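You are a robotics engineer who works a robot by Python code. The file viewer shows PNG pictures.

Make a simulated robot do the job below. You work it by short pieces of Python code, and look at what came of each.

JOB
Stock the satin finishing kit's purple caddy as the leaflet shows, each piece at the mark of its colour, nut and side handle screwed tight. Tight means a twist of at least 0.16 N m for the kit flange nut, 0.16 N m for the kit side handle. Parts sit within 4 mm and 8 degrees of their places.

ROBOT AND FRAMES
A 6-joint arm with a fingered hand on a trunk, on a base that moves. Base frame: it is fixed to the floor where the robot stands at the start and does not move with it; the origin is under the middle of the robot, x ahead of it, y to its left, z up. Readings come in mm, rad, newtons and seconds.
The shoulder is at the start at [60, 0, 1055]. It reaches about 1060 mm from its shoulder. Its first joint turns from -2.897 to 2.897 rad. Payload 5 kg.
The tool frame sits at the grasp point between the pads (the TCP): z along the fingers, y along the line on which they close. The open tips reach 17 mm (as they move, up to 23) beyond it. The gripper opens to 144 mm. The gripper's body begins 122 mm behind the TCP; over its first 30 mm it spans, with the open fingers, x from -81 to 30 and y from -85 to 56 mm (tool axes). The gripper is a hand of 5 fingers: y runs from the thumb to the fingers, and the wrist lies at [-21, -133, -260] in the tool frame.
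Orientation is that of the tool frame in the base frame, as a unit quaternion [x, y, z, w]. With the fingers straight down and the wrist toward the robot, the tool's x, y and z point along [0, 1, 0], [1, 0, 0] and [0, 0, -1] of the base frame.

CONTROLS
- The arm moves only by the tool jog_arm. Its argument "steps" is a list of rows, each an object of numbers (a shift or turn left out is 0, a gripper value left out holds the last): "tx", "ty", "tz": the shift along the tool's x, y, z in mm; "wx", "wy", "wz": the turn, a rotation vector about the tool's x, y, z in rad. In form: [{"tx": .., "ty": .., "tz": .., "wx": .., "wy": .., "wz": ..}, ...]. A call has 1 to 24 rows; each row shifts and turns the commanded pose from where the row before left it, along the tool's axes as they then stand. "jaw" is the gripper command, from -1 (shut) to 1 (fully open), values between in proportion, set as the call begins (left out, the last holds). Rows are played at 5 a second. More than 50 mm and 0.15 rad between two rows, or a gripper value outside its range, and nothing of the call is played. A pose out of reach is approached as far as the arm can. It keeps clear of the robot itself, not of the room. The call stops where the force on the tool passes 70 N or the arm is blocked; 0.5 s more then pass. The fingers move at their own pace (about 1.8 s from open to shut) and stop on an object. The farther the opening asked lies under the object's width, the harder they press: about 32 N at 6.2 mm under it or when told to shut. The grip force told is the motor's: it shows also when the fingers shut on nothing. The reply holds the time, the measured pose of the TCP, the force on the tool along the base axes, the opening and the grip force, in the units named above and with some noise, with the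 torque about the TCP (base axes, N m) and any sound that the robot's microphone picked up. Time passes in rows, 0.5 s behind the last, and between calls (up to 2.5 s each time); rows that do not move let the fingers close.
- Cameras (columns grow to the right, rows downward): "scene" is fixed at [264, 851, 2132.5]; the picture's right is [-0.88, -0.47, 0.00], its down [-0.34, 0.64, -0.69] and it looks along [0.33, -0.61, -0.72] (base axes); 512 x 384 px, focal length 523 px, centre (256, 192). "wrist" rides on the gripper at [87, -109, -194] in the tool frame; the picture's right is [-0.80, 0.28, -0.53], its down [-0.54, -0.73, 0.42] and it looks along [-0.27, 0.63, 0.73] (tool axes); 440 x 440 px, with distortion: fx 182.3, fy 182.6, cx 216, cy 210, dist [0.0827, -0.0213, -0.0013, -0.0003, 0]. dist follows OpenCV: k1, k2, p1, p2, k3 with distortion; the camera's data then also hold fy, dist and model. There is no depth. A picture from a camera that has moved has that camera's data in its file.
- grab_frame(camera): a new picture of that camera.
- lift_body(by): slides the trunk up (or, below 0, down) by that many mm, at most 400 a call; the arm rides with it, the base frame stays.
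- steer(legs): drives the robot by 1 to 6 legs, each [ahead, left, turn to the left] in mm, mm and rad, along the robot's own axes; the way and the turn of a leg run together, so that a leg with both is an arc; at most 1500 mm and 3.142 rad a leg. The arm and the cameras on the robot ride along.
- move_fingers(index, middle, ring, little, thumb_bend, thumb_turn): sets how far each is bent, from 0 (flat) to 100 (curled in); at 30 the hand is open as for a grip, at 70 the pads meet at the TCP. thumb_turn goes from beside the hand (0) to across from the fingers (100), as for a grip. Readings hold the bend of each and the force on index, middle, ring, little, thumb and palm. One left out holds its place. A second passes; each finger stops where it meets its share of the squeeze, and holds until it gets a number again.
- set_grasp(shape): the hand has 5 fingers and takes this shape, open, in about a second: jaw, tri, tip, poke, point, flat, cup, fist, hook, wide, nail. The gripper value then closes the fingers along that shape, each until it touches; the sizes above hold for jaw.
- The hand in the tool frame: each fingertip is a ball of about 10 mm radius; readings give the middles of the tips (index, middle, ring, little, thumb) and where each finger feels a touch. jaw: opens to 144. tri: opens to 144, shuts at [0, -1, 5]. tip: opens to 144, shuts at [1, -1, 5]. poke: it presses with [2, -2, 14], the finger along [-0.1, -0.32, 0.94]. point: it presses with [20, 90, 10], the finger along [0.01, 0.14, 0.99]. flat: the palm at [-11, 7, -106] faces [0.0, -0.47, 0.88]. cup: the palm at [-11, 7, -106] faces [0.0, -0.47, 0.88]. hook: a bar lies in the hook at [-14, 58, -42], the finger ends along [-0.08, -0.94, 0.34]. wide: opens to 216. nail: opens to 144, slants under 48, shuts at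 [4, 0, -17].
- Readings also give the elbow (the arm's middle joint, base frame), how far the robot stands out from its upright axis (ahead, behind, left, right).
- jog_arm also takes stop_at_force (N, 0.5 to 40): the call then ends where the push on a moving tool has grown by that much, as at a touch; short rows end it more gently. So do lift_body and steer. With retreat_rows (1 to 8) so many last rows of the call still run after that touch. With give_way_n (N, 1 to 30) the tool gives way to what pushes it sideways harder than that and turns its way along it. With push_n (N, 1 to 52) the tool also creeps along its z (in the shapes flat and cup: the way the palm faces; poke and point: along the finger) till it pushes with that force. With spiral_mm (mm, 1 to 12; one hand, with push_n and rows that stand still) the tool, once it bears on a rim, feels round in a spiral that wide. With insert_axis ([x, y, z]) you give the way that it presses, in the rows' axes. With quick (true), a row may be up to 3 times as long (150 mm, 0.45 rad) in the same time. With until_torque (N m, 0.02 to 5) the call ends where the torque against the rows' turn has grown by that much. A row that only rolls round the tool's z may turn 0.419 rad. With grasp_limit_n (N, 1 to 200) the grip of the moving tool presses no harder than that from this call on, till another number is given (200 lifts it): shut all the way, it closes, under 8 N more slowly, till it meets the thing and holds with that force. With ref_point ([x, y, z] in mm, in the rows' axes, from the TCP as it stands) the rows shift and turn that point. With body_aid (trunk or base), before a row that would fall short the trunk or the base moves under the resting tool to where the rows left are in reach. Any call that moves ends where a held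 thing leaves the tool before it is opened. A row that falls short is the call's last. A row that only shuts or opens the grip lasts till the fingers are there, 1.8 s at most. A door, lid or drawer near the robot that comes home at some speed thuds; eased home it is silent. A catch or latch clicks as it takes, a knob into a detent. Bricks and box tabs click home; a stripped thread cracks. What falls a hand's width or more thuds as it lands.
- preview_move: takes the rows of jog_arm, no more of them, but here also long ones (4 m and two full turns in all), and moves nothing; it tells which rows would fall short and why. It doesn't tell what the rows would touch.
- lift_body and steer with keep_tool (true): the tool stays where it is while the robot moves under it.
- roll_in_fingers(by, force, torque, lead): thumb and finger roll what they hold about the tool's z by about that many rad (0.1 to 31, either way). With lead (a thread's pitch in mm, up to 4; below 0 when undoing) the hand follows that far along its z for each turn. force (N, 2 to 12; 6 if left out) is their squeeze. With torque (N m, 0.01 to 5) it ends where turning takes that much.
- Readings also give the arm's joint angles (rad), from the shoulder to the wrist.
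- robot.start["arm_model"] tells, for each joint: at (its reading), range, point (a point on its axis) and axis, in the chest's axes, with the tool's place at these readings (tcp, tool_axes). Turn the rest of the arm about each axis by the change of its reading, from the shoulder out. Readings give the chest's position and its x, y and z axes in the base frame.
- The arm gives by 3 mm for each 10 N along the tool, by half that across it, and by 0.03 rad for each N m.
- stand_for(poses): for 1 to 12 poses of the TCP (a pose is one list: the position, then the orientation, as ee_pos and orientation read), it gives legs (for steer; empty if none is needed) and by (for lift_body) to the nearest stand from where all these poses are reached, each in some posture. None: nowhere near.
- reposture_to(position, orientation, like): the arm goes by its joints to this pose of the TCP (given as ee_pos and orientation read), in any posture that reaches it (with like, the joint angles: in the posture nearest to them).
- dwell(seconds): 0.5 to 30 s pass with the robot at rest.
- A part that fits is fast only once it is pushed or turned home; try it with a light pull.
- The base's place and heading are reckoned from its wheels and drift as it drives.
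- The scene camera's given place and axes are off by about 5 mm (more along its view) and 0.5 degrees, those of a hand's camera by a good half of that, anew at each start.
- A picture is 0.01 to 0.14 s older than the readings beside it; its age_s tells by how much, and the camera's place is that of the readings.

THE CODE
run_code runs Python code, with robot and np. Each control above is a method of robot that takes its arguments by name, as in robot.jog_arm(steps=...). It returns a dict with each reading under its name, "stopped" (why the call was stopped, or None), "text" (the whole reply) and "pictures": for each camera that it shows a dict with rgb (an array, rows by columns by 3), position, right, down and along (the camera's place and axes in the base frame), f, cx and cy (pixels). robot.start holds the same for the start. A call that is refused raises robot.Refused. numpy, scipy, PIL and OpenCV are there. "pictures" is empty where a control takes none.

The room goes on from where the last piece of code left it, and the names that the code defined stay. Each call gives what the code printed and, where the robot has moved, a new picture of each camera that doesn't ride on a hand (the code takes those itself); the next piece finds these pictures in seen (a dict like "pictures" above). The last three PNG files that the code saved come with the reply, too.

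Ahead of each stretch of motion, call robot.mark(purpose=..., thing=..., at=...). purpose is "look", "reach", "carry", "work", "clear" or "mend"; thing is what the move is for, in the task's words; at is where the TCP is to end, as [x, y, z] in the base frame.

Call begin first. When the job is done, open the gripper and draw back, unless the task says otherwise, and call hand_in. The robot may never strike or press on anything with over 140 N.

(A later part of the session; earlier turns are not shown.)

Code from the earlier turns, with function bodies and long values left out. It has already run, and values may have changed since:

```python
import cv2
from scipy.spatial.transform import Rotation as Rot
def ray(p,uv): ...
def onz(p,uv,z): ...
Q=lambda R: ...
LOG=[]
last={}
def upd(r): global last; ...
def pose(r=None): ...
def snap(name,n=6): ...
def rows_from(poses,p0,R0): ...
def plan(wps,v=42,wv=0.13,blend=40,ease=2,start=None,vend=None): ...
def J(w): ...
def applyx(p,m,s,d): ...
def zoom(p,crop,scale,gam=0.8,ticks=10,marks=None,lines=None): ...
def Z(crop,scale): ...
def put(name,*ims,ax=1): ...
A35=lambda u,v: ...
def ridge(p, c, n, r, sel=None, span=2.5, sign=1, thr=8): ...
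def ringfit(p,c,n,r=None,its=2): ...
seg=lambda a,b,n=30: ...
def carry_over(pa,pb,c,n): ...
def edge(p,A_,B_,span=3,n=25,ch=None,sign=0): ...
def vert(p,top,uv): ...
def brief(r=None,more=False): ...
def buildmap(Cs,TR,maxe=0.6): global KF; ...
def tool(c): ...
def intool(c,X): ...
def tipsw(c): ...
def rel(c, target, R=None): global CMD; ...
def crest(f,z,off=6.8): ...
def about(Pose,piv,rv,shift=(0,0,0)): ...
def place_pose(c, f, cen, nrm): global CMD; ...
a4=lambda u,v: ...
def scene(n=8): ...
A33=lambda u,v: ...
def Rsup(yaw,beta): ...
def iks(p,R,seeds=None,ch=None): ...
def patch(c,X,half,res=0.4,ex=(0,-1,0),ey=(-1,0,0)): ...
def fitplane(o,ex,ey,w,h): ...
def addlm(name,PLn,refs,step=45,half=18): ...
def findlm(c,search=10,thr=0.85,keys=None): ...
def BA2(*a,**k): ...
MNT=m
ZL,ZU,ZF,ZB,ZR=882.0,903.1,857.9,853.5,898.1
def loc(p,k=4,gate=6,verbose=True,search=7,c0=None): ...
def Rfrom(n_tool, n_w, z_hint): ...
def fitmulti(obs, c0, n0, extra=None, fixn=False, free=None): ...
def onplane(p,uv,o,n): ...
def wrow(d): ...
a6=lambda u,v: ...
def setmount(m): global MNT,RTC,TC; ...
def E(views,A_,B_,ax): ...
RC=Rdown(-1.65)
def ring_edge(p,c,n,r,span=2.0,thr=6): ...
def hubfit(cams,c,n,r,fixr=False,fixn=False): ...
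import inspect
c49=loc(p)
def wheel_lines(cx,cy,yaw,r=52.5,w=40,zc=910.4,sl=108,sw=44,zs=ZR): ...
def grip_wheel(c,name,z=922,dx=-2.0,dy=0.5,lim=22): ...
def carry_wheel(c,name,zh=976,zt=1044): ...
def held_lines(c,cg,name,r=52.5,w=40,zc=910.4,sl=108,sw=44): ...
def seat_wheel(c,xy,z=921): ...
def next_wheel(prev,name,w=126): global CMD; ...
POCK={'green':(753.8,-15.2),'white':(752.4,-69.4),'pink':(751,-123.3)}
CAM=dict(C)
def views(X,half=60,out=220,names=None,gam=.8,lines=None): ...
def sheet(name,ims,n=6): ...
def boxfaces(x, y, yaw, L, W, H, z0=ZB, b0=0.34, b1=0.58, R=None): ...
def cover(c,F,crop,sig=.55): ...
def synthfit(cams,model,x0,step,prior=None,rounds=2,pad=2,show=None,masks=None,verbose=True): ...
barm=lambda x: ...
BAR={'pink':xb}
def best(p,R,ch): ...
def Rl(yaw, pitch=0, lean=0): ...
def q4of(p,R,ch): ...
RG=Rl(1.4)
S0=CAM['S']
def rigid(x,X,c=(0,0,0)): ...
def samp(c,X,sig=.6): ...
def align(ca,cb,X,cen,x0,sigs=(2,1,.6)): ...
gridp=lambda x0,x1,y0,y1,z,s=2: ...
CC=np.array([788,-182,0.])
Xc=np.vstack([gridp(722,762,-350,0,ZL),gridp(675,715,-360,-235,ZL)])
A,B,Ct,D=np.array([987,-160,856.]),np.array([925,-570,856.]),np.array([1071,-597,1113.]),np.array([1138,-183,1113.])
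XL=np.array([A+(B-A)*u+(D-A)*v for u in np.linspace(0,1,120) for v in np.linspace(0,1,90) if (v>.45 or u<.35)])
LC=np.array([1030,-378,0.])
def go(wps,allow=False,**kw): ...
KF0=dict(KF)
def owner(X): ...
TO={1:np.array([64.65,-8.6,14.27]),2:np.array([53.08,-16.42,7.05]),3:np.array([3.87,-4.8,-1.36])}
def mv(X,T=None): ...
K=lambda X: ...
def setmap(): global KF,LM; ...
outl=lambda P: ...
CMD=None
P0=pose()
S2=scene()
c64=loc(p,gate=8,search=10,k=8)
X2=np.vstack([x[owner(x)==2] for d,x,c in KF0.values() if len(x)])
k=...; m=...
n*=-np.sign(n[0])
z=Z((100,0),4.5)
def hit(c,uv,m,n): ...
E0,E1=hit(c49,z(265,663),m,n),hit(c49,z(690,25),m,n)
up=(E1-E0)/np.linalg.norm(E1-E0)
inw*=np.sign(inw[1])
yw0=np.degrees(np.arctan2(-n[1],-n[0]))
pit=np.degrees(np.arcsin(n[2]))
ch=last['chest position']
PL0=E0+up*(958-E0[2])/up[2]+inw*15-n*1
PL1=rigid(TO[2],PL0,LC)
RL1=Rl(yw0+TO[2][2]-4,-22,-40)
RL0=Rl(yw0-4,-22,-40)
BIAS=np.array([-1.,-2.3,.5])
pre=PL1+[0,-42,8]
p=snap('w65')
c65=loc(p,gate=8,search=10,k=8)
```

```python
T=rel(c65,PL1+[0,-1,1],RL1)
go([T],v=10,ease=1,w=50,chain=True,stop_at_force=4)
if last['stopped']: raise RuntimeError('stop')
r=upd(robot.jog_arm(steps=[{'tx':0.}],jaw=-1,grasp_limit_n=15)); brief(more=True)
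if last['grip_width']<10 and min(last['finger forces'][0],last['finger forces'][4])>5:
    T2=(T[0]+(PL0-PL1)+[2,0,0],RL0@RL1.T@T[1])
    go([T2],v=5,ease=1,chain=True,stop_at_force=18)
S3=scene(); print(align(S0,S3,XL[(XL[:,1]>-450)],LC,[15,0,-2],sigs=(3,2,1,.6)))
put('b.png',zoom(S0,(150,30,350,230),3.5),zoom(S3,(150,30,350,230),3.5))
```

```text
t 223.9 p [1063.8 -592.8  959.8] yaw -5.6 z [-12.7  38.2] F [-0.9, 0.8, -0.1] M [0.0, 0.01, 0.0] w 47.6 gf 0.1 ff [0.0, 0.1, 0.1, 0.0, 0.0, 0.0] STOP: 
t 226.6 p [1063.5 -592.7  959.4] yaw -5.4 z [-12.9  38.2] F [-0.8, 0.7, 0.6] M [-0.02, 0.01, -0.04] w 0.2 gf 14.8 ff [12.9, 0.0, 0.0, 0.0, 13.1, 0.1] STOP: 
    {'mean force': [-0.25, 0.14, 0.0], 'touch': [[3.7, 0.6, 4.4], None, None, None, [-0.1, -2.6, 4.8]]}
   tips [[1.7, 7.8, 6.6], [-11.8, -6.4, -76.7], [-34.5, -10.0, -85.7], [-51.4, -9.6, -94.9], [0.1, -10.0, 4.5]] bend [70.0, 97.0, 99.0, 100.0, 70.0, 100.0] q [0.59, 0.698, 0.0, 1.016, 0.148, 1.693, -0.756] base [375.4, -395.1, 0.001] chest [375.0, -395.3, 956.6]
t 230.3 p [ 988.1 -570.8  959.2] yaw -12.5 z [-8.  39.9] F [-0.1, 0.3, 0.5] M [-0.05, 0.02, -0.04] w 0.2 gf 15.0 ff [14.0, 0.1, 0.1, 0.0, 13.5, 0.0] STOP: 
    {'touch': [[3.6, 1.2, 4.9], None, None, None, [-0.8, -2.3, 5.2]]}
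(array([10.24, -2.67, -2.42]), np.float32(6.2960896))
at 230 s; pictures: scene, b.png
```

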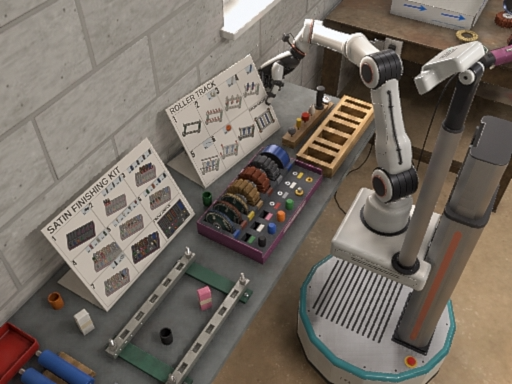

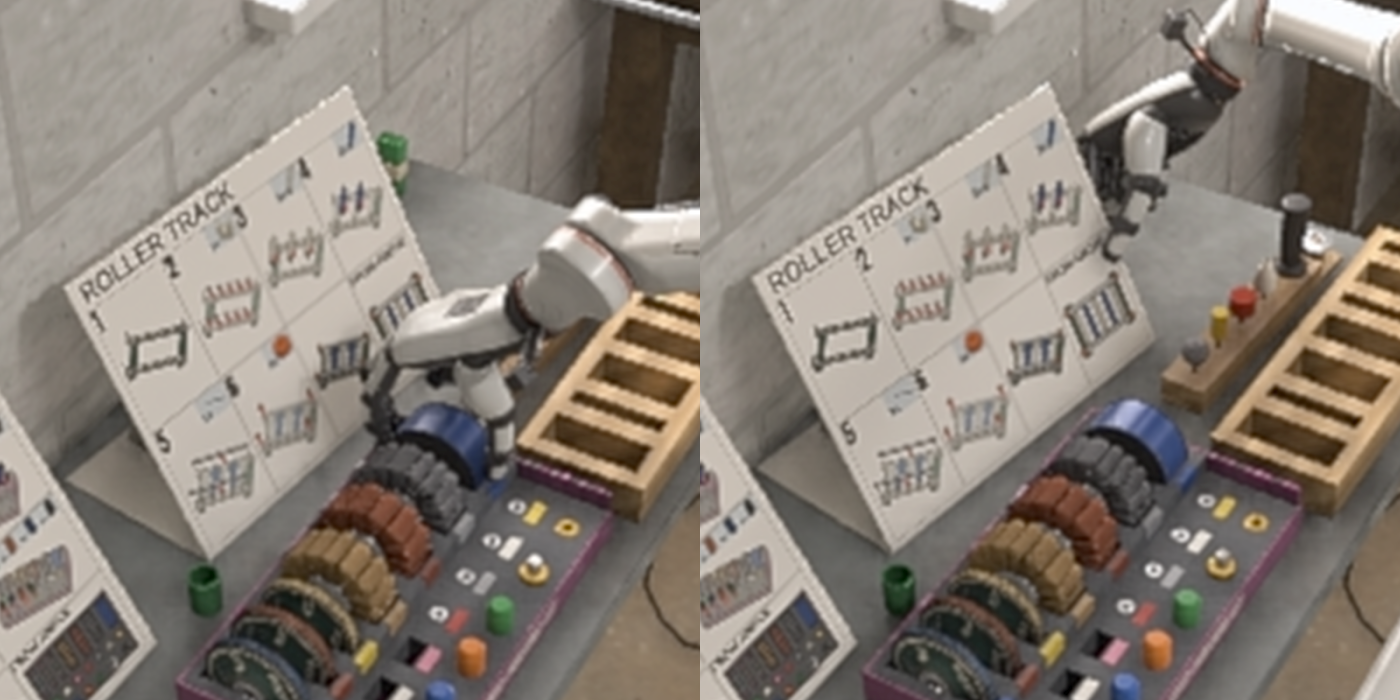

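```python
robot.mark(purpose='clear',thing='roller track leaflet',at=[985,-625,970])
P0=CMD
go([P0[0]+[0,0,.1]],w=52,post=3,chain=True,allow=True,quiet=True)
robot.mark(purpose='reach',thing='green bar',at=[1118,-787,962])
gb=np.array([1118,-785.4,962.])
wp=[(P0[0]+[-5,-55,12],P0[1]),((1060,-745,1005),Rl(-2,-5,-10)),(gb+BIAS,RG)]
r=go(wp,chain=True,v=32,blend=25,allow=True)
if r['stopped'] and 'left the tool' in r['stopped']: r=go(wp,v=32,blend=25)
S3=scene(); TO[2]=align(S0,S3,XL,LC,[10,-2.6,-2.4],sigs=(1,.6))[0]; setmap(); print(TO)
p=snap('w66'); c66=loc(p,gate=8,search=10,k=8); print(pose()[0]-tool(c66)[0])
c66r=applyx(p,MNT,np.zeros(3),np.zeros(6)); print('reading-based tool',tool(c66r)[0])
edges=lambda F:[np.vstack([seg(f[0][i],f[0][(i+1)%len(f[0])],8) for f in F for i in range(len(f[0]))])]
put('a.png',zoom(c66,(0,0,440,440),2))
put('b.png',zoom(c66,(160,210,260,310),9,lines=edges(barm(BAR['green']))))
```

```text
t 235.4 p [1119.5 -788.2  963.4] yaw 1.8 z [-0.2  0.2] F [0.3, 0.2, 0.7] M [-0.05, 0.0, 0.01] w 52.4 gf 0.0 ff [0.0, 0.1, 0.1, 0.0, 0.0, 0.0] STOP: 
{1: array([14.43, -2.95, -0.7 ]), 2: array([10.25, -2.73, -2.44]), 3: array([ 3.87, -4.8 , -1.36])}
loc sift 11 lm 0 caddy 0 med 0.45 shift [ 1.05  7.46 -3.67] rot [-3.19 16.53 23.4 ] TOOL [1119.5  -782.92  961.11]
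[-0.   -5.28  2.29]
reading-based tool [1118.31 -787.86  963.55]
at 235 s; pictures: scene, a.png, b.png
```

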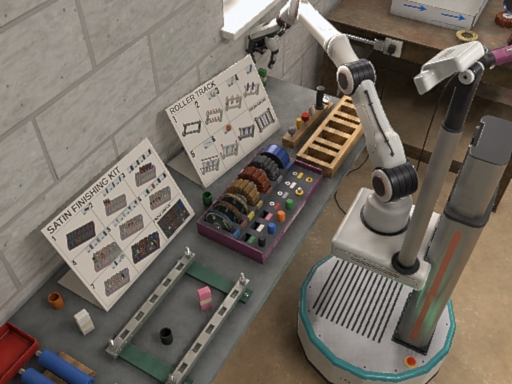

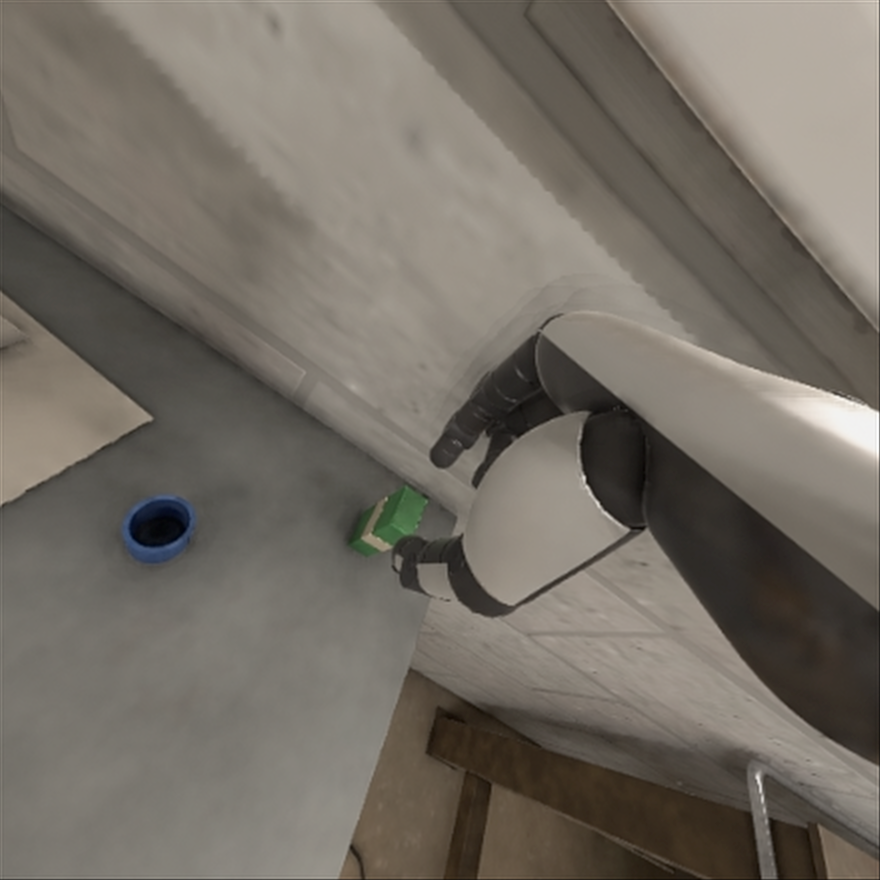

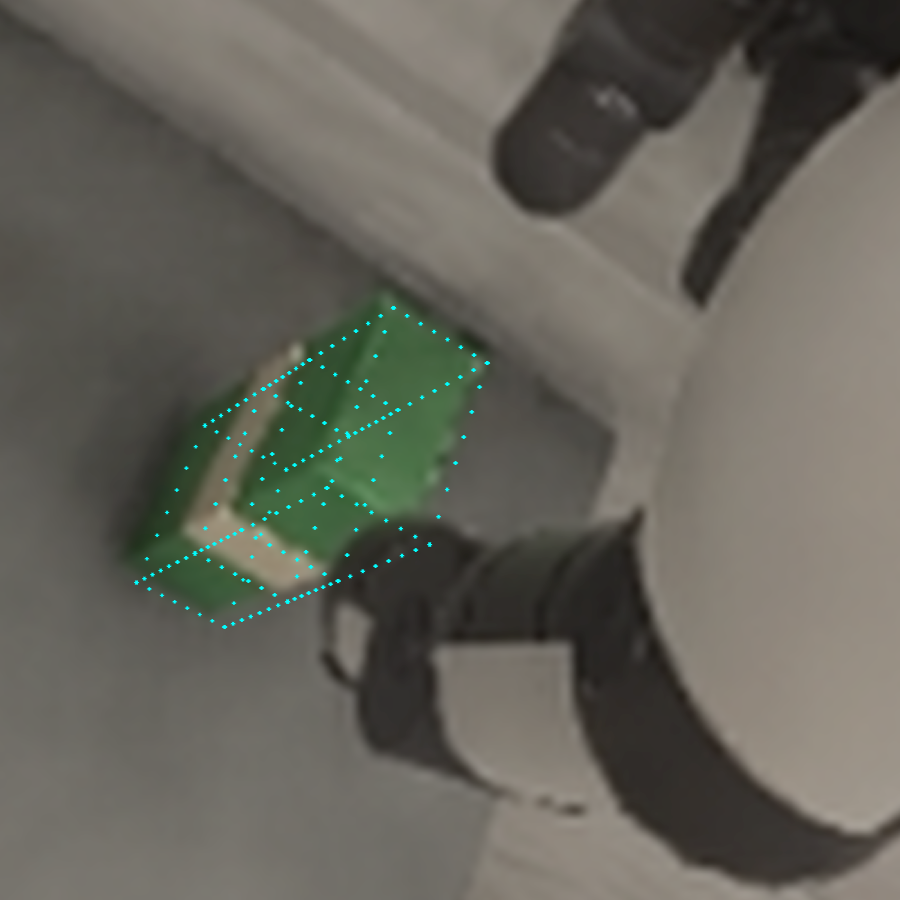

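```python
def polymask(c,polys,crop=None,scale=1):
    m=np.ones(c['rgb'].shape[:2],np.uint8)
    for P in polys:
        P=np.array(P,float)
        if crop is not None: P=P/scale+np.array(crop)
        cv2.fillPoly(m,[np.round(P*16).astype(np.int32)],0,cv2.LINE_8,4)
    return m>0
mk=polymask(c66r,[[(310,600),(330,545),(370,505),(440,505),(640,500),(640,700),(310,700)]],(160,210),9)
x=synthfit([c66r],barm,[1119,-787,91,30,18,74.5,.35,.6],[.3,.3,1.5,.3,.3,0,.008,.008],rounds=3,masks=[mk],show='a.png')
z=Z((160,210),9)
top=onz(c66r,np.array([z(386,296),z(484,355),z(415,520),z(320,462)]),928.5); print(top,top.mean(0),[np.linalg.norm(top[i]-top[i-1]).round(1) for i in range(4)])
print('bottom',onz(c66r,np.array([z(125,556),z(210,610)]),854),'wall',onz(c66r,np.array([[0,95],[100,172],[227,257]]),854))
put('b.png',zoom(c66r,(160,210,260,310),9,lines=edges(barm(x))))
```

```text
[1117.56 -788.35   89.71   31.96   19.85   74.5     0.38    0.64] rms 7.7
[[1133.31 -779.19  928.5 ]
 [1134.13 -798.75  928.5 ]
 [1104.23 -797.84  928.5 ]
 [1104.08 -780.23  928.5 ]] [1118.94 -789.    928.5 ] [np.float64(29.2), np.float64(19.6), np.float64(29.9), np.float64(17.6)]
bottom [[1103.02 -778.74  854.  ]
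 [1102.32 -797.58  854.  ]] wall [[1200.03 -437.16  854.  ]
 [1183.11 -593.72  854.  ]
 [1179.21 -862.93  854.  ]]
at 235 s; pictures: a.png, b.png
```

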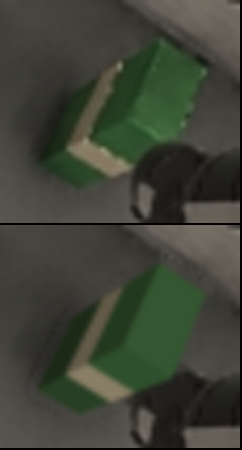

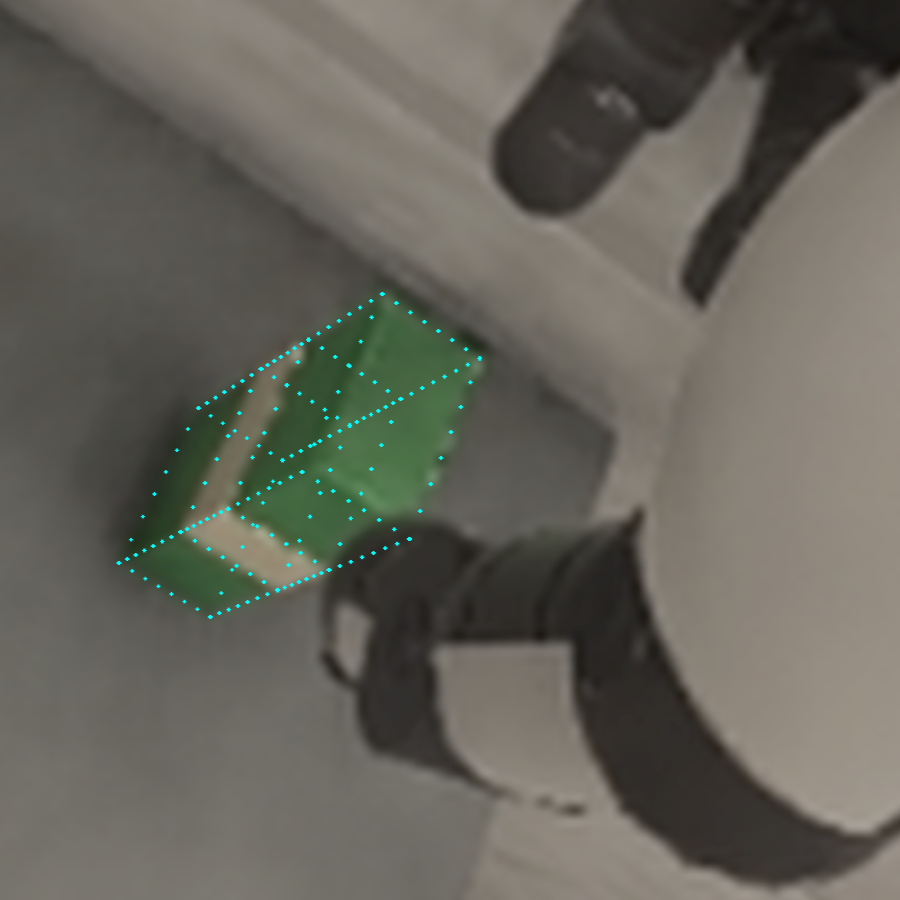

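```python
BAR['green']=np.array([1118.2,-788.6,90,30,18,74.5,.37,.62])
RGp=Rl(0,2,10)
T=rel(c66r,(1118.2,-788.6,921.5),RGp)
robot.mark(purpose='reach',thing='green bar',at=[1118,-789,921])
go([T],v=12,ease=1,w=46,chain=True,stop_at_force=4)
if last['stopped']: raise RuntimeError('stop')
r=upd(robot.jog_arm(steps=[{'tx':0.}],jaw=-1,grasp_limit_n=12)); brief(more=True)
rd=lambda p:applyx(p,MNT,np.zeros(3),np.zeros(6))
c67=rd(snap('w67')); print(tool(c67)[0])
put('b.png',zoom(c67,(160,210,260,310),9,lines=edges(barm(BAR['green']))))
```

```text
t 237.5 p [1119.7 -787.   921.7] yaw -0.1 z [  2.1 -10.2] F [1.3, -0.1, -0.1] M [0.02, 0.02, -0.02] w 46.4 gf 0.0 ff [0.0, 0.1, 0.0, 0.1, 0.0, 0.1] STOP: 
t 239.2 p [1119.3 -787.3  921.2] yaw -0.1 z [  2.2 -10.1] F [0.6, -0.4, 0.3] M [0.0, -0.02, 0.01] w 29.4 gf 12.2 ff [11.0, 0.1, 0.0, 0.0, 10.9, 0.0] STOP: 
    {'mean force': [0.24, 0.17, 0.0], 'touch': [[0.5, 15.2, 4.9], None, None, None, [-0.5, -17.6, 4.0]]}
   tips [[1.5, 21.9, 5.0], [-12.6, -4.8, -76.1], [-34.8, -9.3, -87.2], [-50.6, -10.5, -95.5], [0.2, -26.5, 4.4]] bend [63.0, 97.0, 99.0, 100.0, 61.0, 100.0] q [0.592, 0.637, 0.0, 1.126, 0.131, 0.859, -1.058] base [375.4, -395.1, 0.001] chest [375.0, -395.5, 956.7]
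[1118.13 -787.02  921.39]
at 239 s; pictures: scene, b.png
```

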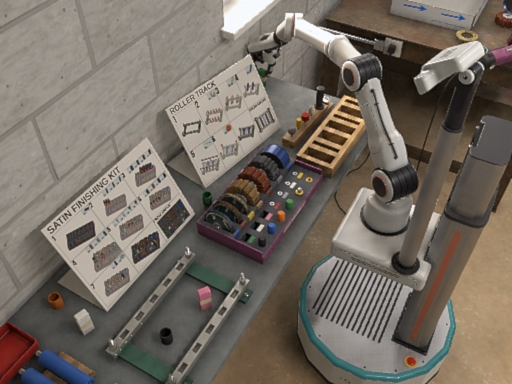

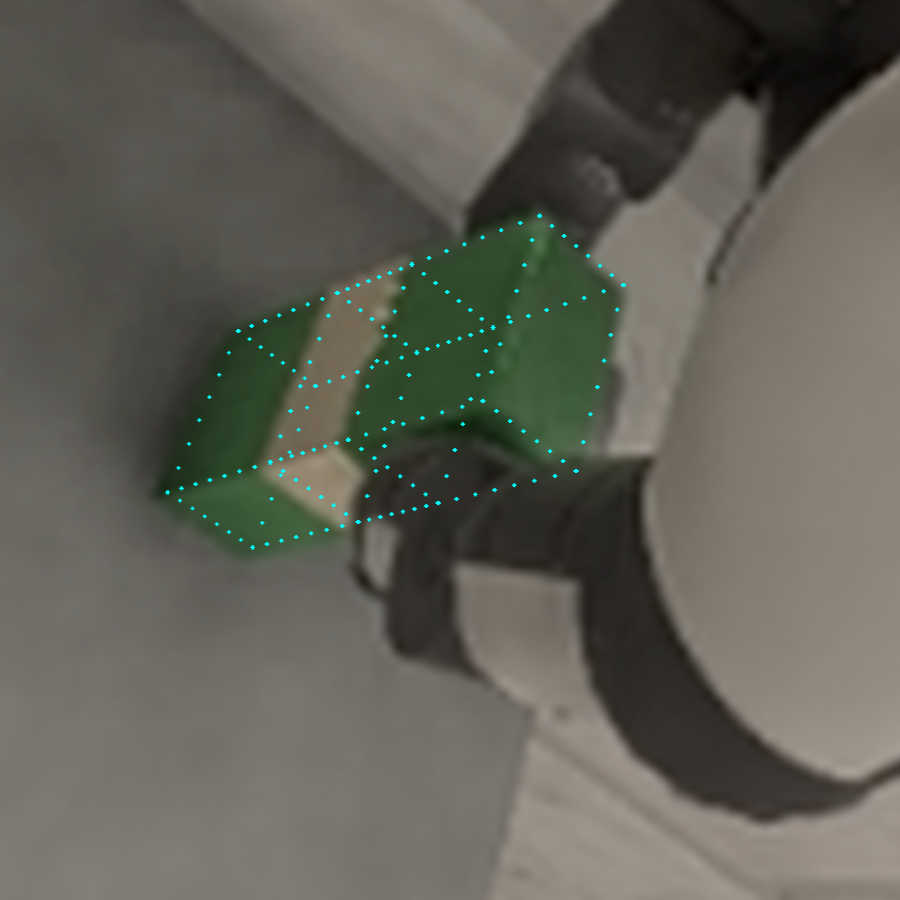

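```python
pk=K([*POCK['green'],ZL]); CY=-1.65+TO[1][2]; print(pk,CY)
RGq=Rl(90+CY,2,10)
robot.mark(purpose='carry',thing='green bar',at=[round(pk[0]),round(pk[1]),926])
P=CMD[0]
go([(P+[-4,0,60],RGp),((900,-760,1055),Rl(10,2,10)),((775,-450,1050),Rl(45,2,10)),(np.r_[pk[:2],1010]+BIAS,RGq),(np.r_[pk[:2],960]+BIAS,RGq)],chain=True,v=42,blend=60)
p=snap('w68'); c68=loc(p,gate=8,search=8,k=8); print(pose()[0]-tool(c68)[0]); brief(more=True)
put('a.png',zoom(c68,(0,0,440,440),2))
def carried(F,cg,cn):
    pg,Rg=tool(cg); pn,Rn=tool(cn); return [((f[0]-pg)@Rg@Rn.T+pn,None if f[1] is None else f[1]@Rg@Rn.T)+tuple(f[2:]) for f in F]
def pocket(name,L=33,W=21):
    c=K([*POCK[name],ZL]); F=boxfaces(c[0],c[1],CY,L,W,0,z0=ZL); return outl(list(F[0][0]))[::3]
put('b.png',zoom(c68,(150,210,250,310),9,lines=edges(carried(barm(BAR['green']),c67,c68))+[pocket('green')]))
```

```text
[770.26 -17.74 882.  ] -2.3483889425748052
t 244.6 p [ 857.3 -451.2  992.5] yaw 46.4 z [ 8.4 -5.5] F [1.0, -0.6, -1.8] M [-0.02, -0.04, 0.02] w 29.1 gf 11.8 ff [10.8, 0.0, 0.0, 0.0, 10.8, 0.1] STOP: 
    {'touch': [[-0.4, 15.7, 5.3], None, None, None, [0.0, -17.4, 4.1]]}
loc sift 152 lm 42 caddy 10 med 0.21 shift [1.49 1.37 0.53] rot [-0.13 -2.12  1.35] TOOL [ 858.58 -448.16  992.03]
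[-1.28 -3.04  0.47]
t 244.6 p [ 857.3 -451.2  992.5] yaw 46.4 z [ 8.4 -5.5] F [1.0, -0.6, -1.8] M [-0.02, -0.04, 0.02] w 29.1 gf 11.8 ff [10.8, 0.0, 0.0, 0.0, 10.8, 0.1] STOP: 
    {'touch': [[-0.4, 15.7, 5.3], None, None, None, [0.0, -17.4, 4.1]]}
   tips [[1.5, 21.9, 5.0], [-11.7, -3.5, -82.8], [-35.5, -6.8, -93.1], [-51.7, -7.2, -99.8], [0.2, -26.5, 4.4]] bend [63.0, 100.0, 100.0, 100.0, 61.0, 100.0] q [0.428, -0.307, 0.0, 2.112, 0.347, 1.227, -1.901] base [375.4, -395.1, 0.001] chest [375.2, -395.1, 954.7]
at 245 s; pictures: scene, a.png, b.png
```

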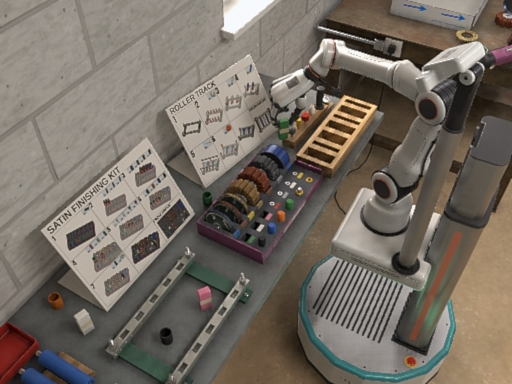

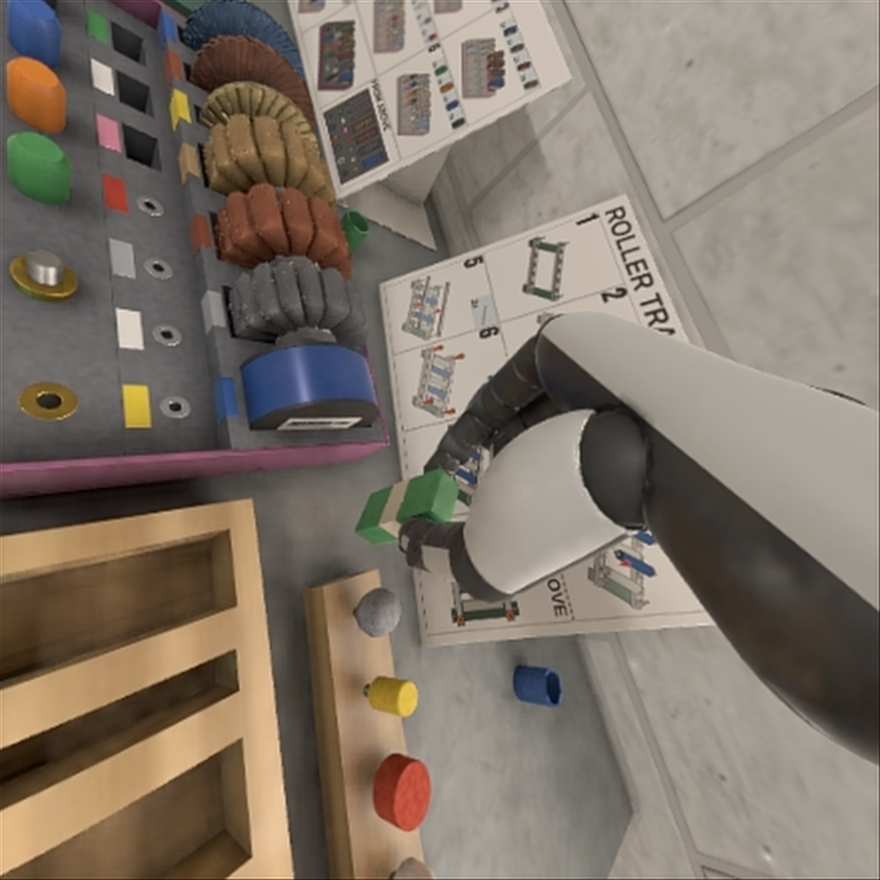

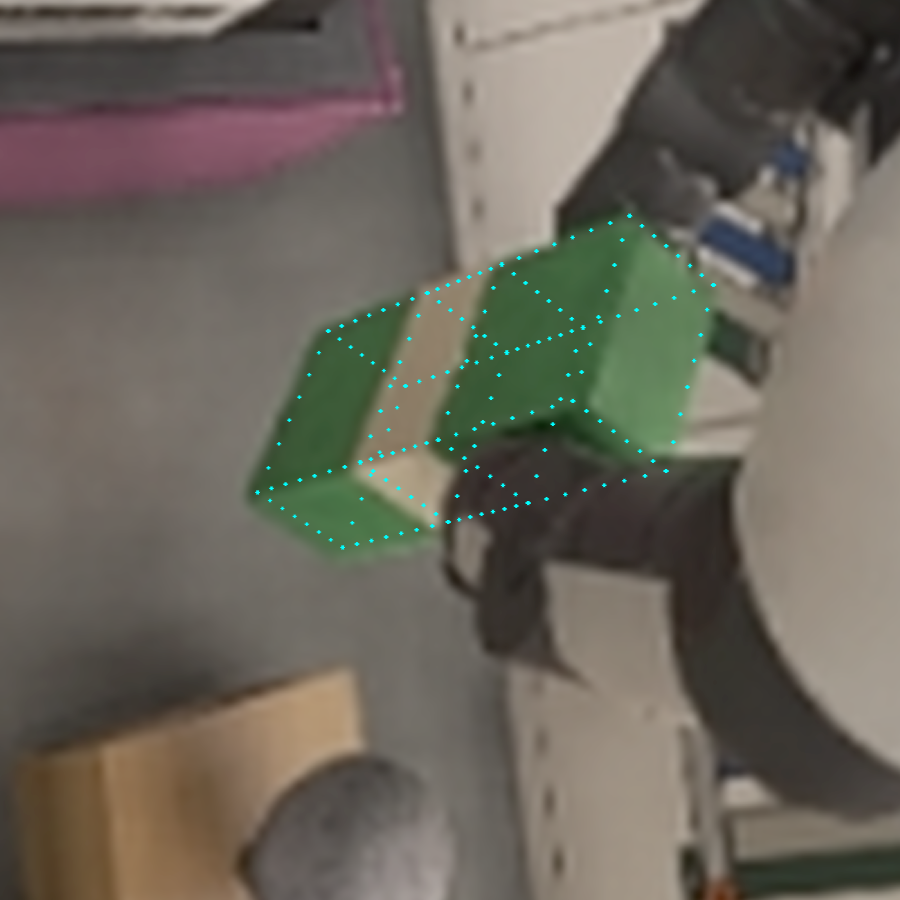

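```python
for l in LOG[-2:]: print(l['text'][:900]); print([k for k in l if k not in robot.start]); print('---')
```

```text
t: 243.3
ee_pos: [801.9, -517.4, 1049.5]
orientation: [0.439, 0.894, -0.023, 0.087]
force: [0.0, -0.8, -1.8]
moment: [0.05, -0.04, -0.02]
grip_width: 29.4
finger_force: 11.7
shape: tip
bend: [63.0, 100.0, 100.0, 100.0, 61.0, 100.0]
finger forces: [10.8, 0.1, 0.1, 0.1, 10.9, 0.1]
fingertips: [[1.5, 21.9, 5.0], [-11.7, -3.5, -82.8], [-36.1, -8.1, -91.6], [-51.7, -7.2, -99.8], [0.2, -26.5, 4.4]]
touch: [[0.8, 15.3, 4.9], -, -, -, [-0.1, -16.5, 4.6]]
joint angles: [0.665, -0.414, 0.0, 2.056, 0.244, 1.45, -1.946]
elbow: [346.9, -325.3, 1294.7]
out of reach, approached as far as the arm can: row 15 (row 15: the arm would meet the robot's body; short by 42.0 mm and 0.07 rad)
joints allow a turn about the tool's z of: [0.0, -1.047]
trunk travel left (down, up): [-365.0, 225.0]
robot x, y, heading: [375.4, -395.1, 0.001]
stands out: [490.0, 319.0, 319.0, 319.0]
chest position: [375.1, -395.2, 954
['touch', 'out of reach, approached as far as the arm can', "joints allow a turn about the tool's z of"]
---
t: 244.6
ee_pos: [857.3, -451.2, 992.5]
orientation: [0.371, 0.924, -0.017, 0.086]
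force: [1.0, -0.6, -1.8]
moment: [-0.02, -0.04, 0.02]
grip_width: 29.1
finger_force: 11.8
shape: tip
bend: [63.0, 100.0, 100.0, 100.0, 61.0, 100.0]
finger forces: [10.8, 0.0, 0.0, 0.0, 10.8, 0.1]
fingertips: [[1.5, 21.9, 5.0], [-11.7, -3.5, -82.8], [-35.5, -6.8, -93.1], [-51.7, -7.2, -99.8], [0.2, -26.5, 4.4]]
touch: [[-0.4, 15.7, 5.3], -, -, -, [0.0, -17.4, 4.1]]
joint angles: [0.428, -0.307, 0.0, 2.112, 0.347, 1.227, -1.901]
elbow: [370.4, -367.1, 1305.0]
joints allow a turn about the tool's z of: [0.698, -1.047]
trunk travel left (down, up): [-365.0, 225.0]
robot x, y, heading: [375.4, -395.1, 0.001]
stands out: [551.0, 319.0, 319.0, 319.0]
chest position: [375.2, -395.1, 954.7]
chest axes: [[1.0, -0.0024, -0.0003], [0.0024, 1.0, -0.0002], [0.0003, 0.0002, 1.0]]
['touch', "joints allow a turn about the tool's z of"]
---
at 245 s; pictures: none, as the robot has not moved
```

```python
def reach_ok(poses,start):
    k=int(np.ceil(len(poses)/24)); ps=poses[::-1][::k][::-1]
    t=robot.preview_move(steps=rows_from(ps,*start))['text']
    return 'every row is in reach' in t,t
def go(wps,v=42,wv=0.13,blend=40,ease=2,w=None,pre=0,post=0,quiet=False,chain=False,allow=False,dry=False,**kw):
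    global CMD
    st=CMD if (chain and CMD is not None) else pose()
    rows,poses=plan(wps,v,wv,blend,ease,st)
    ok,t=reach_ok(poses,st)
    if dry: print(len(rows),'rows',t[:500]); return ok
    if not ok: print('PREVIEW:',t); raise RuntimeError('short')
    rows=[{'tx':0.}]*pre+rows+[{'tx':0.}]*post
    if w is not None: kw['jaw']=J(w)
    while rows:
        r=upd(robot.jog_arm(steps=rows[:24],**kw)); rows=rows[24:]
        LOG.append({k:v for k,v in r.items() if k not in('pictures',)})
        short=[k for k in r if 'out of reach' in k]
        if short: CMD=None; brief(r); raise RuntimeError('fell short')
        if r['stopped']: break
    CMD=None if (r['stopped'] or 'push_n' in kw or 'give_way_n' in kw) else poses[-1]
    if not quiet: brief(r)
    if r['stopped'] and not allow and not any(k in kw for k in('stop_at_force','until_torque','spiral_mm')):
        print('UNEXPECTED STOP:',r['stopped']); raise RuntimeError('stopped')
    return r
CMD=None
wp=[((850,-435,1050),Rl(55,2,10)),((830,-220,1050),RGq),(np.r_[pk[:2],1045]+BIAS,RGq),(np.r_[pk[:2],960]+BIAS,RGq)]
if go(wp,blend=50,dry=True):
    go(wp,blend=50)
    p=snap('w69'); c69=loc(p,gate=8,search=8,k=8); print(pose()[0]-tool(c69)[0]); brief(more=True)
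    put('a.png',zoom(c69,(0,0,440,440),2))
    put('b.png',zoom(c69,(150,210,250,310),9,lines=[pocket('green')]))
```

```text
16 rows every row is in reach
fingertips at the last pose, as now bent (base frame): [[770.0, 3.0, 955.0], [766.0, -25.0, 1043.0], [788.0, -30.0, 1057.0], [802.0, -32.0, 1067.0], [769.0, -45.0, 955.0]]
t 248.8 p [769.5 -19.  961.5] yaw 87.5 z [10.4  1.5] F [0.4, 0.3, -0.1] M [0.02, 0.02, -0.01] w 29.1 gf 12.1 ff [10.7, 0.0, 0.0, 0.0, 10.8, 0.1] STOP: 
    {'touch': [[-0.1, 15.4, 4.6], None, None, None, [-0.1, -17.2, 4.6]]}
loc sift 24 lm 10 caddy 4 med 0.12 shift [1.36 0.63 0.57] rot [ 3.17 -0.45  2.36] TOOL [770.84 -16.69 961.03]
[-1.34 -2.31  0.47]
t 248.8 p [769.5 -19.  961.5] yaw 87.5 z [10.4  1.5] F [0.4, 0.3, -0.1] M [0.02, 0.02, -0.01] w 29.1 gf 12.1 ff [10.7, 0.0, 0.0, 0.0, 10.8, 0.1] STOP: 
    {'touch': [[-0.1, 15.4, 4.6], None, None, None, [-0.1, -17.2, 4.6]]}
   tips [[1.5, 21.9, 5.0], [-11.7, -3.5, -82.8], [-35.5, -6.8, -93.1], [-51.7, -7.2, -99.8], [0.2, -26.5, 4.4]] bend [63.0, 100.0, 100.0, 100.0, 61.0, 100.0] q [-0.66, -0.161, 0.0, 2.058, 0.379, 0.869, -1.503] base [375.4, -395.1, 0.001] chest [374.9, -393.5, 956.0]
at 249 s; pictures: scene, a.png, b.png
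```

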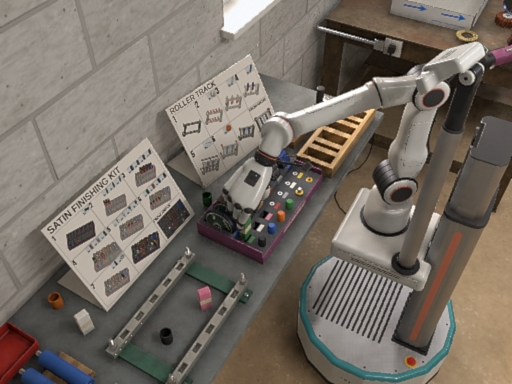

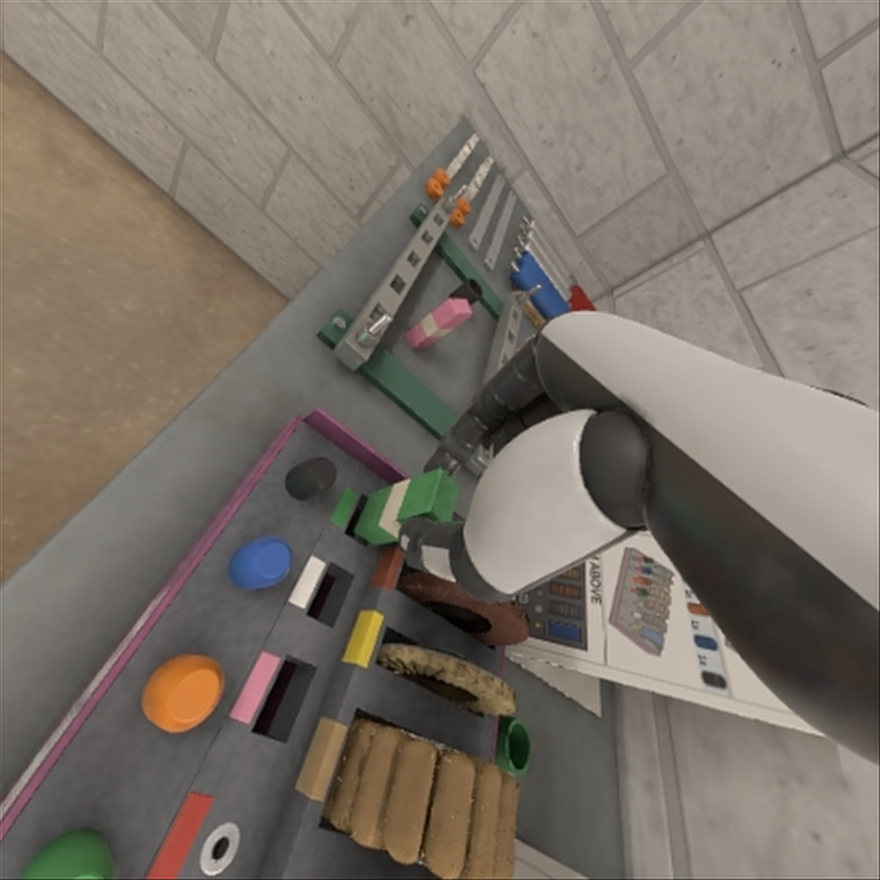

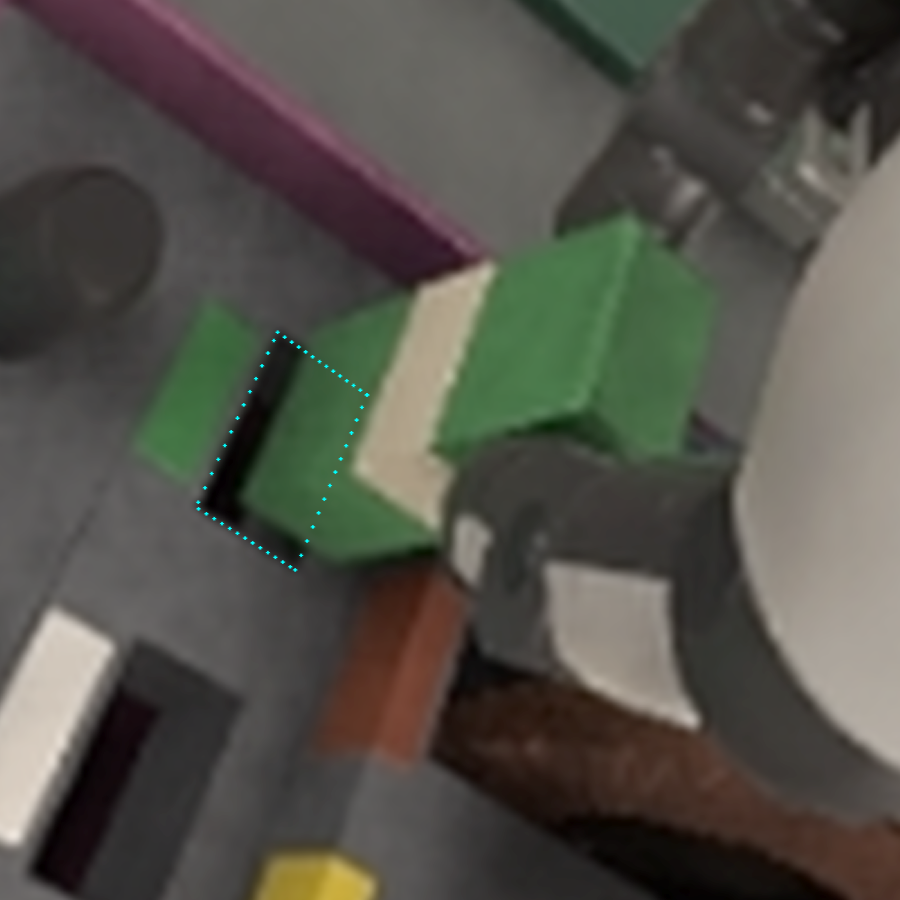

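```python
z=Z((150,210),9)
zb=tool(c69)[0][2]-67.4
Bc=onz(c69,np.array([z(243,496),z(322,325),z(338,562)]),zb); print(Bc,'L',np.linalg.norm(Bc[1]-Bc[0]),'W',np.linalg.norm(Bc[2]-Bc[0]),'centre',(Bc[1]+Bc[2])/2,'yaw',np.degrees(np.arctan2(*(Bc[1]-Bc[0])[[1,0]]))-90)
Tc=onz(c69,np.array([z(586,407),z(630,213),z(717,287)]),zb+74.5); print(Tc,np.linalg.norm(Tc[1]-Tc[0]),np.linalg.norm(Tc[2]-Tc[1]),(Tc[0]+Tc[2])/2,np.degrees(np.arctan2(*(Tc[1]-Tc[0])[[1,0]]))-90)
def barm6(x):
    R=Rot.from_rotvec(np.radians([x[8],x[9],0])).as_matrix(); return boxfaces(*x[:6],b0=x[6],b1=x[7],z0=x[10],R=R)
hm=[[(440,470),(480,435),(570,420),(620,450),(740,450),(740,720),(440,720)]]
mk=polymask(c69,hm,(150,210),9)
x=synthfit([c69],barm6,[770.3,-17.7,CY,31,19,74.5,.37,.63,0,0,zb],[.25,.25,1,.25,.25,0,.006,.006,.3,.3,0],rounds=3,masks=[mk],show='a.png')
print(pk)
```

```text
[[760.5  -33.29 893.63]
 [762.23  -1.44 893.63]
 [780.67 -34.74 893.63]] L 31.894151199899195 W 20.21990560767205 centre [771.45 -18.09 893.63] yaw -3.1146610069504703
[[764.94 -31.28 968.13]
 [763.67  -1.35 968.13]
 [782.41  -2.36 968.13]] 29.95302384078602 18.76206408670848 [773.67 -16.82 968.13] 2.4310763871390293
[771.07 -18.05  -2.16  32.29  19.9   74.5    0.36   0.6   -0.74   2.18 893.63] rms 6.3
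[770.26 -17.74 882.  ]
at 249 s; pictures: a.png
```

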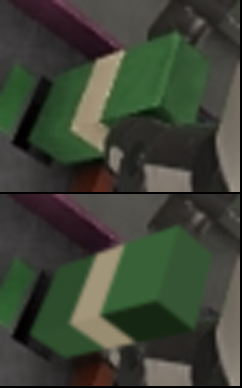

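```python
def fix(c,piv,rv,to):
    # command pose that turns the held part by rv (deg, base axes) about piv and brings piv to 'to'
    P=about(tool(c),np.array(piv,float),rv,np.array(to,float)-np.array(piv,float)); return rel(c,P[0],P[1])
b=np.array([771.2,-18.1,zb])
T1=fix(c69,b,(0.7,-2.0,0),np.r_[pk[:2],887]); T2=fix(c69,b,(0.7,-2.0,0),np.r_[pk[:2],856])
go([T1],v=5,wv=.03,ease=1,chain=True,quiet=True)
go([T2],v=5,ease=1,chain=True,stop_at_force=3.5)
p=snap('w70'); c70=loc(p,gate=8,search=8,k=8)
put('b.png',zoom(c70,(150,210,250,310),9,lines=[pocket('green')]))
```

```text
t 251.9 p [766.  -19.8 928.4] yaw 87.5 z [11.9  2.1] F [-0.1, 0.1, 0.4] M [0.01, 0.0, -0.01] w 29.3 gf 12.2 ff [11.1, 0.0, 0.1, 0.0, 10.8, 0.0] STOP: stopped in row 8: the force on the tool changed by as much as was asked; the commanded pos
    {'touch': [[0.1, 15.1, 4.2], None, None, None, [0.4, -16.3, 4.5]]}
loc sift 24 lm 5 caddy 2 med 0.14 shift [0.6  1.03 1.85] rot [ 3.27 -0.45  2.06] TOOL [766.28 -17.42 928.63]
at 252 s; pictures: scene, b.png
```

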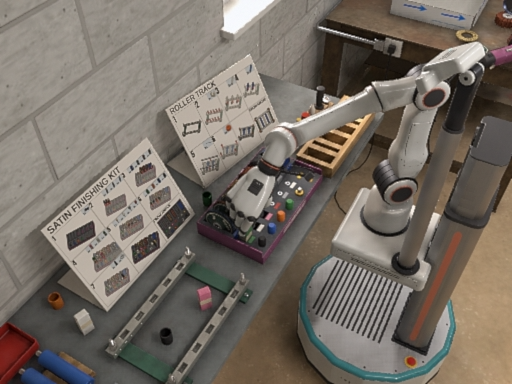

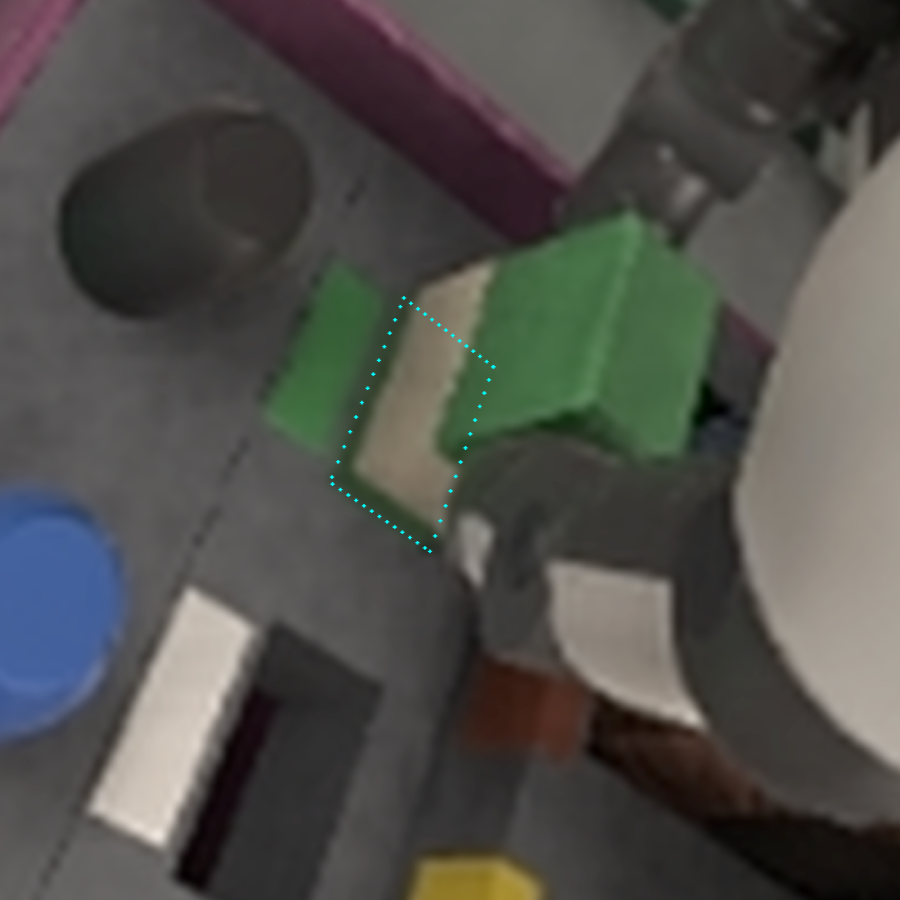

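```python
def release(thing,w,to,wait=3):
    global CMD
    robot.mark(purpose='clear',thing=thing,at=[round(float(a)) for a in to])
    P=CMD if CMD is not None else pose()
    go([P[0]+[0,0,.1]],w=w,post=wait,chain=True,allow=True,quiet=True)
    if CMD is None: CMD=pose()
    return CMD
def goo(wps,**kw):
    r=go(wps,allow=True,chain=True,**kw)
    if r['stopped']:
        if 'left the tool' in r['stopped']: r=go(wps,**kw)
        else: raise RuntimeError('stopped')
    return r
P0=release('green bar',46,pose()[0]+[0,0,45])
RPp=Rl(54,0,10)
robot.mark(purpose='reach',thing='pink bar',at=[763,227,960])
goo([(P0[0]+[0,0,50],P0[1]),(np.array([763.5,229,975])+BIAS,RPp),(np.array([763.5,229,958])+BIAS,RPp)],blend=25,v=36)
p=snap('w71'); c71=rd(p); print(tool(c71)[0])
put('a.png',zoom(c71,(0,0,440,440),2))
put('b.png',zoom(c71,(160,210,260,310),9,lines=edges(barm([763.5,229,-36,31,19,74.5,.36,.6]))))
S4=scene()
put('c.png',zoom(S4,(190,180,290,280),8,lines=edges(boxfaces(pk[0],pk[1],CY,31,19,74.5,z0=ZF)[:1])))
```

```text
t 256.5 p [761.4 228.5 959. ] yaw 54.3 z [ 8.5 -6. ] F [0.7, 0.8, 0.5] M [0.02, -0.03, -0.03] w 46.7 gf 0.1 ff [0.0, 0.0, 0.0, 0.0, 0.0, 0.0] STOP: 
[760.7  229.58 958.41]
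at 256 s; pictures: scene, a.png, b.png, c.png
```

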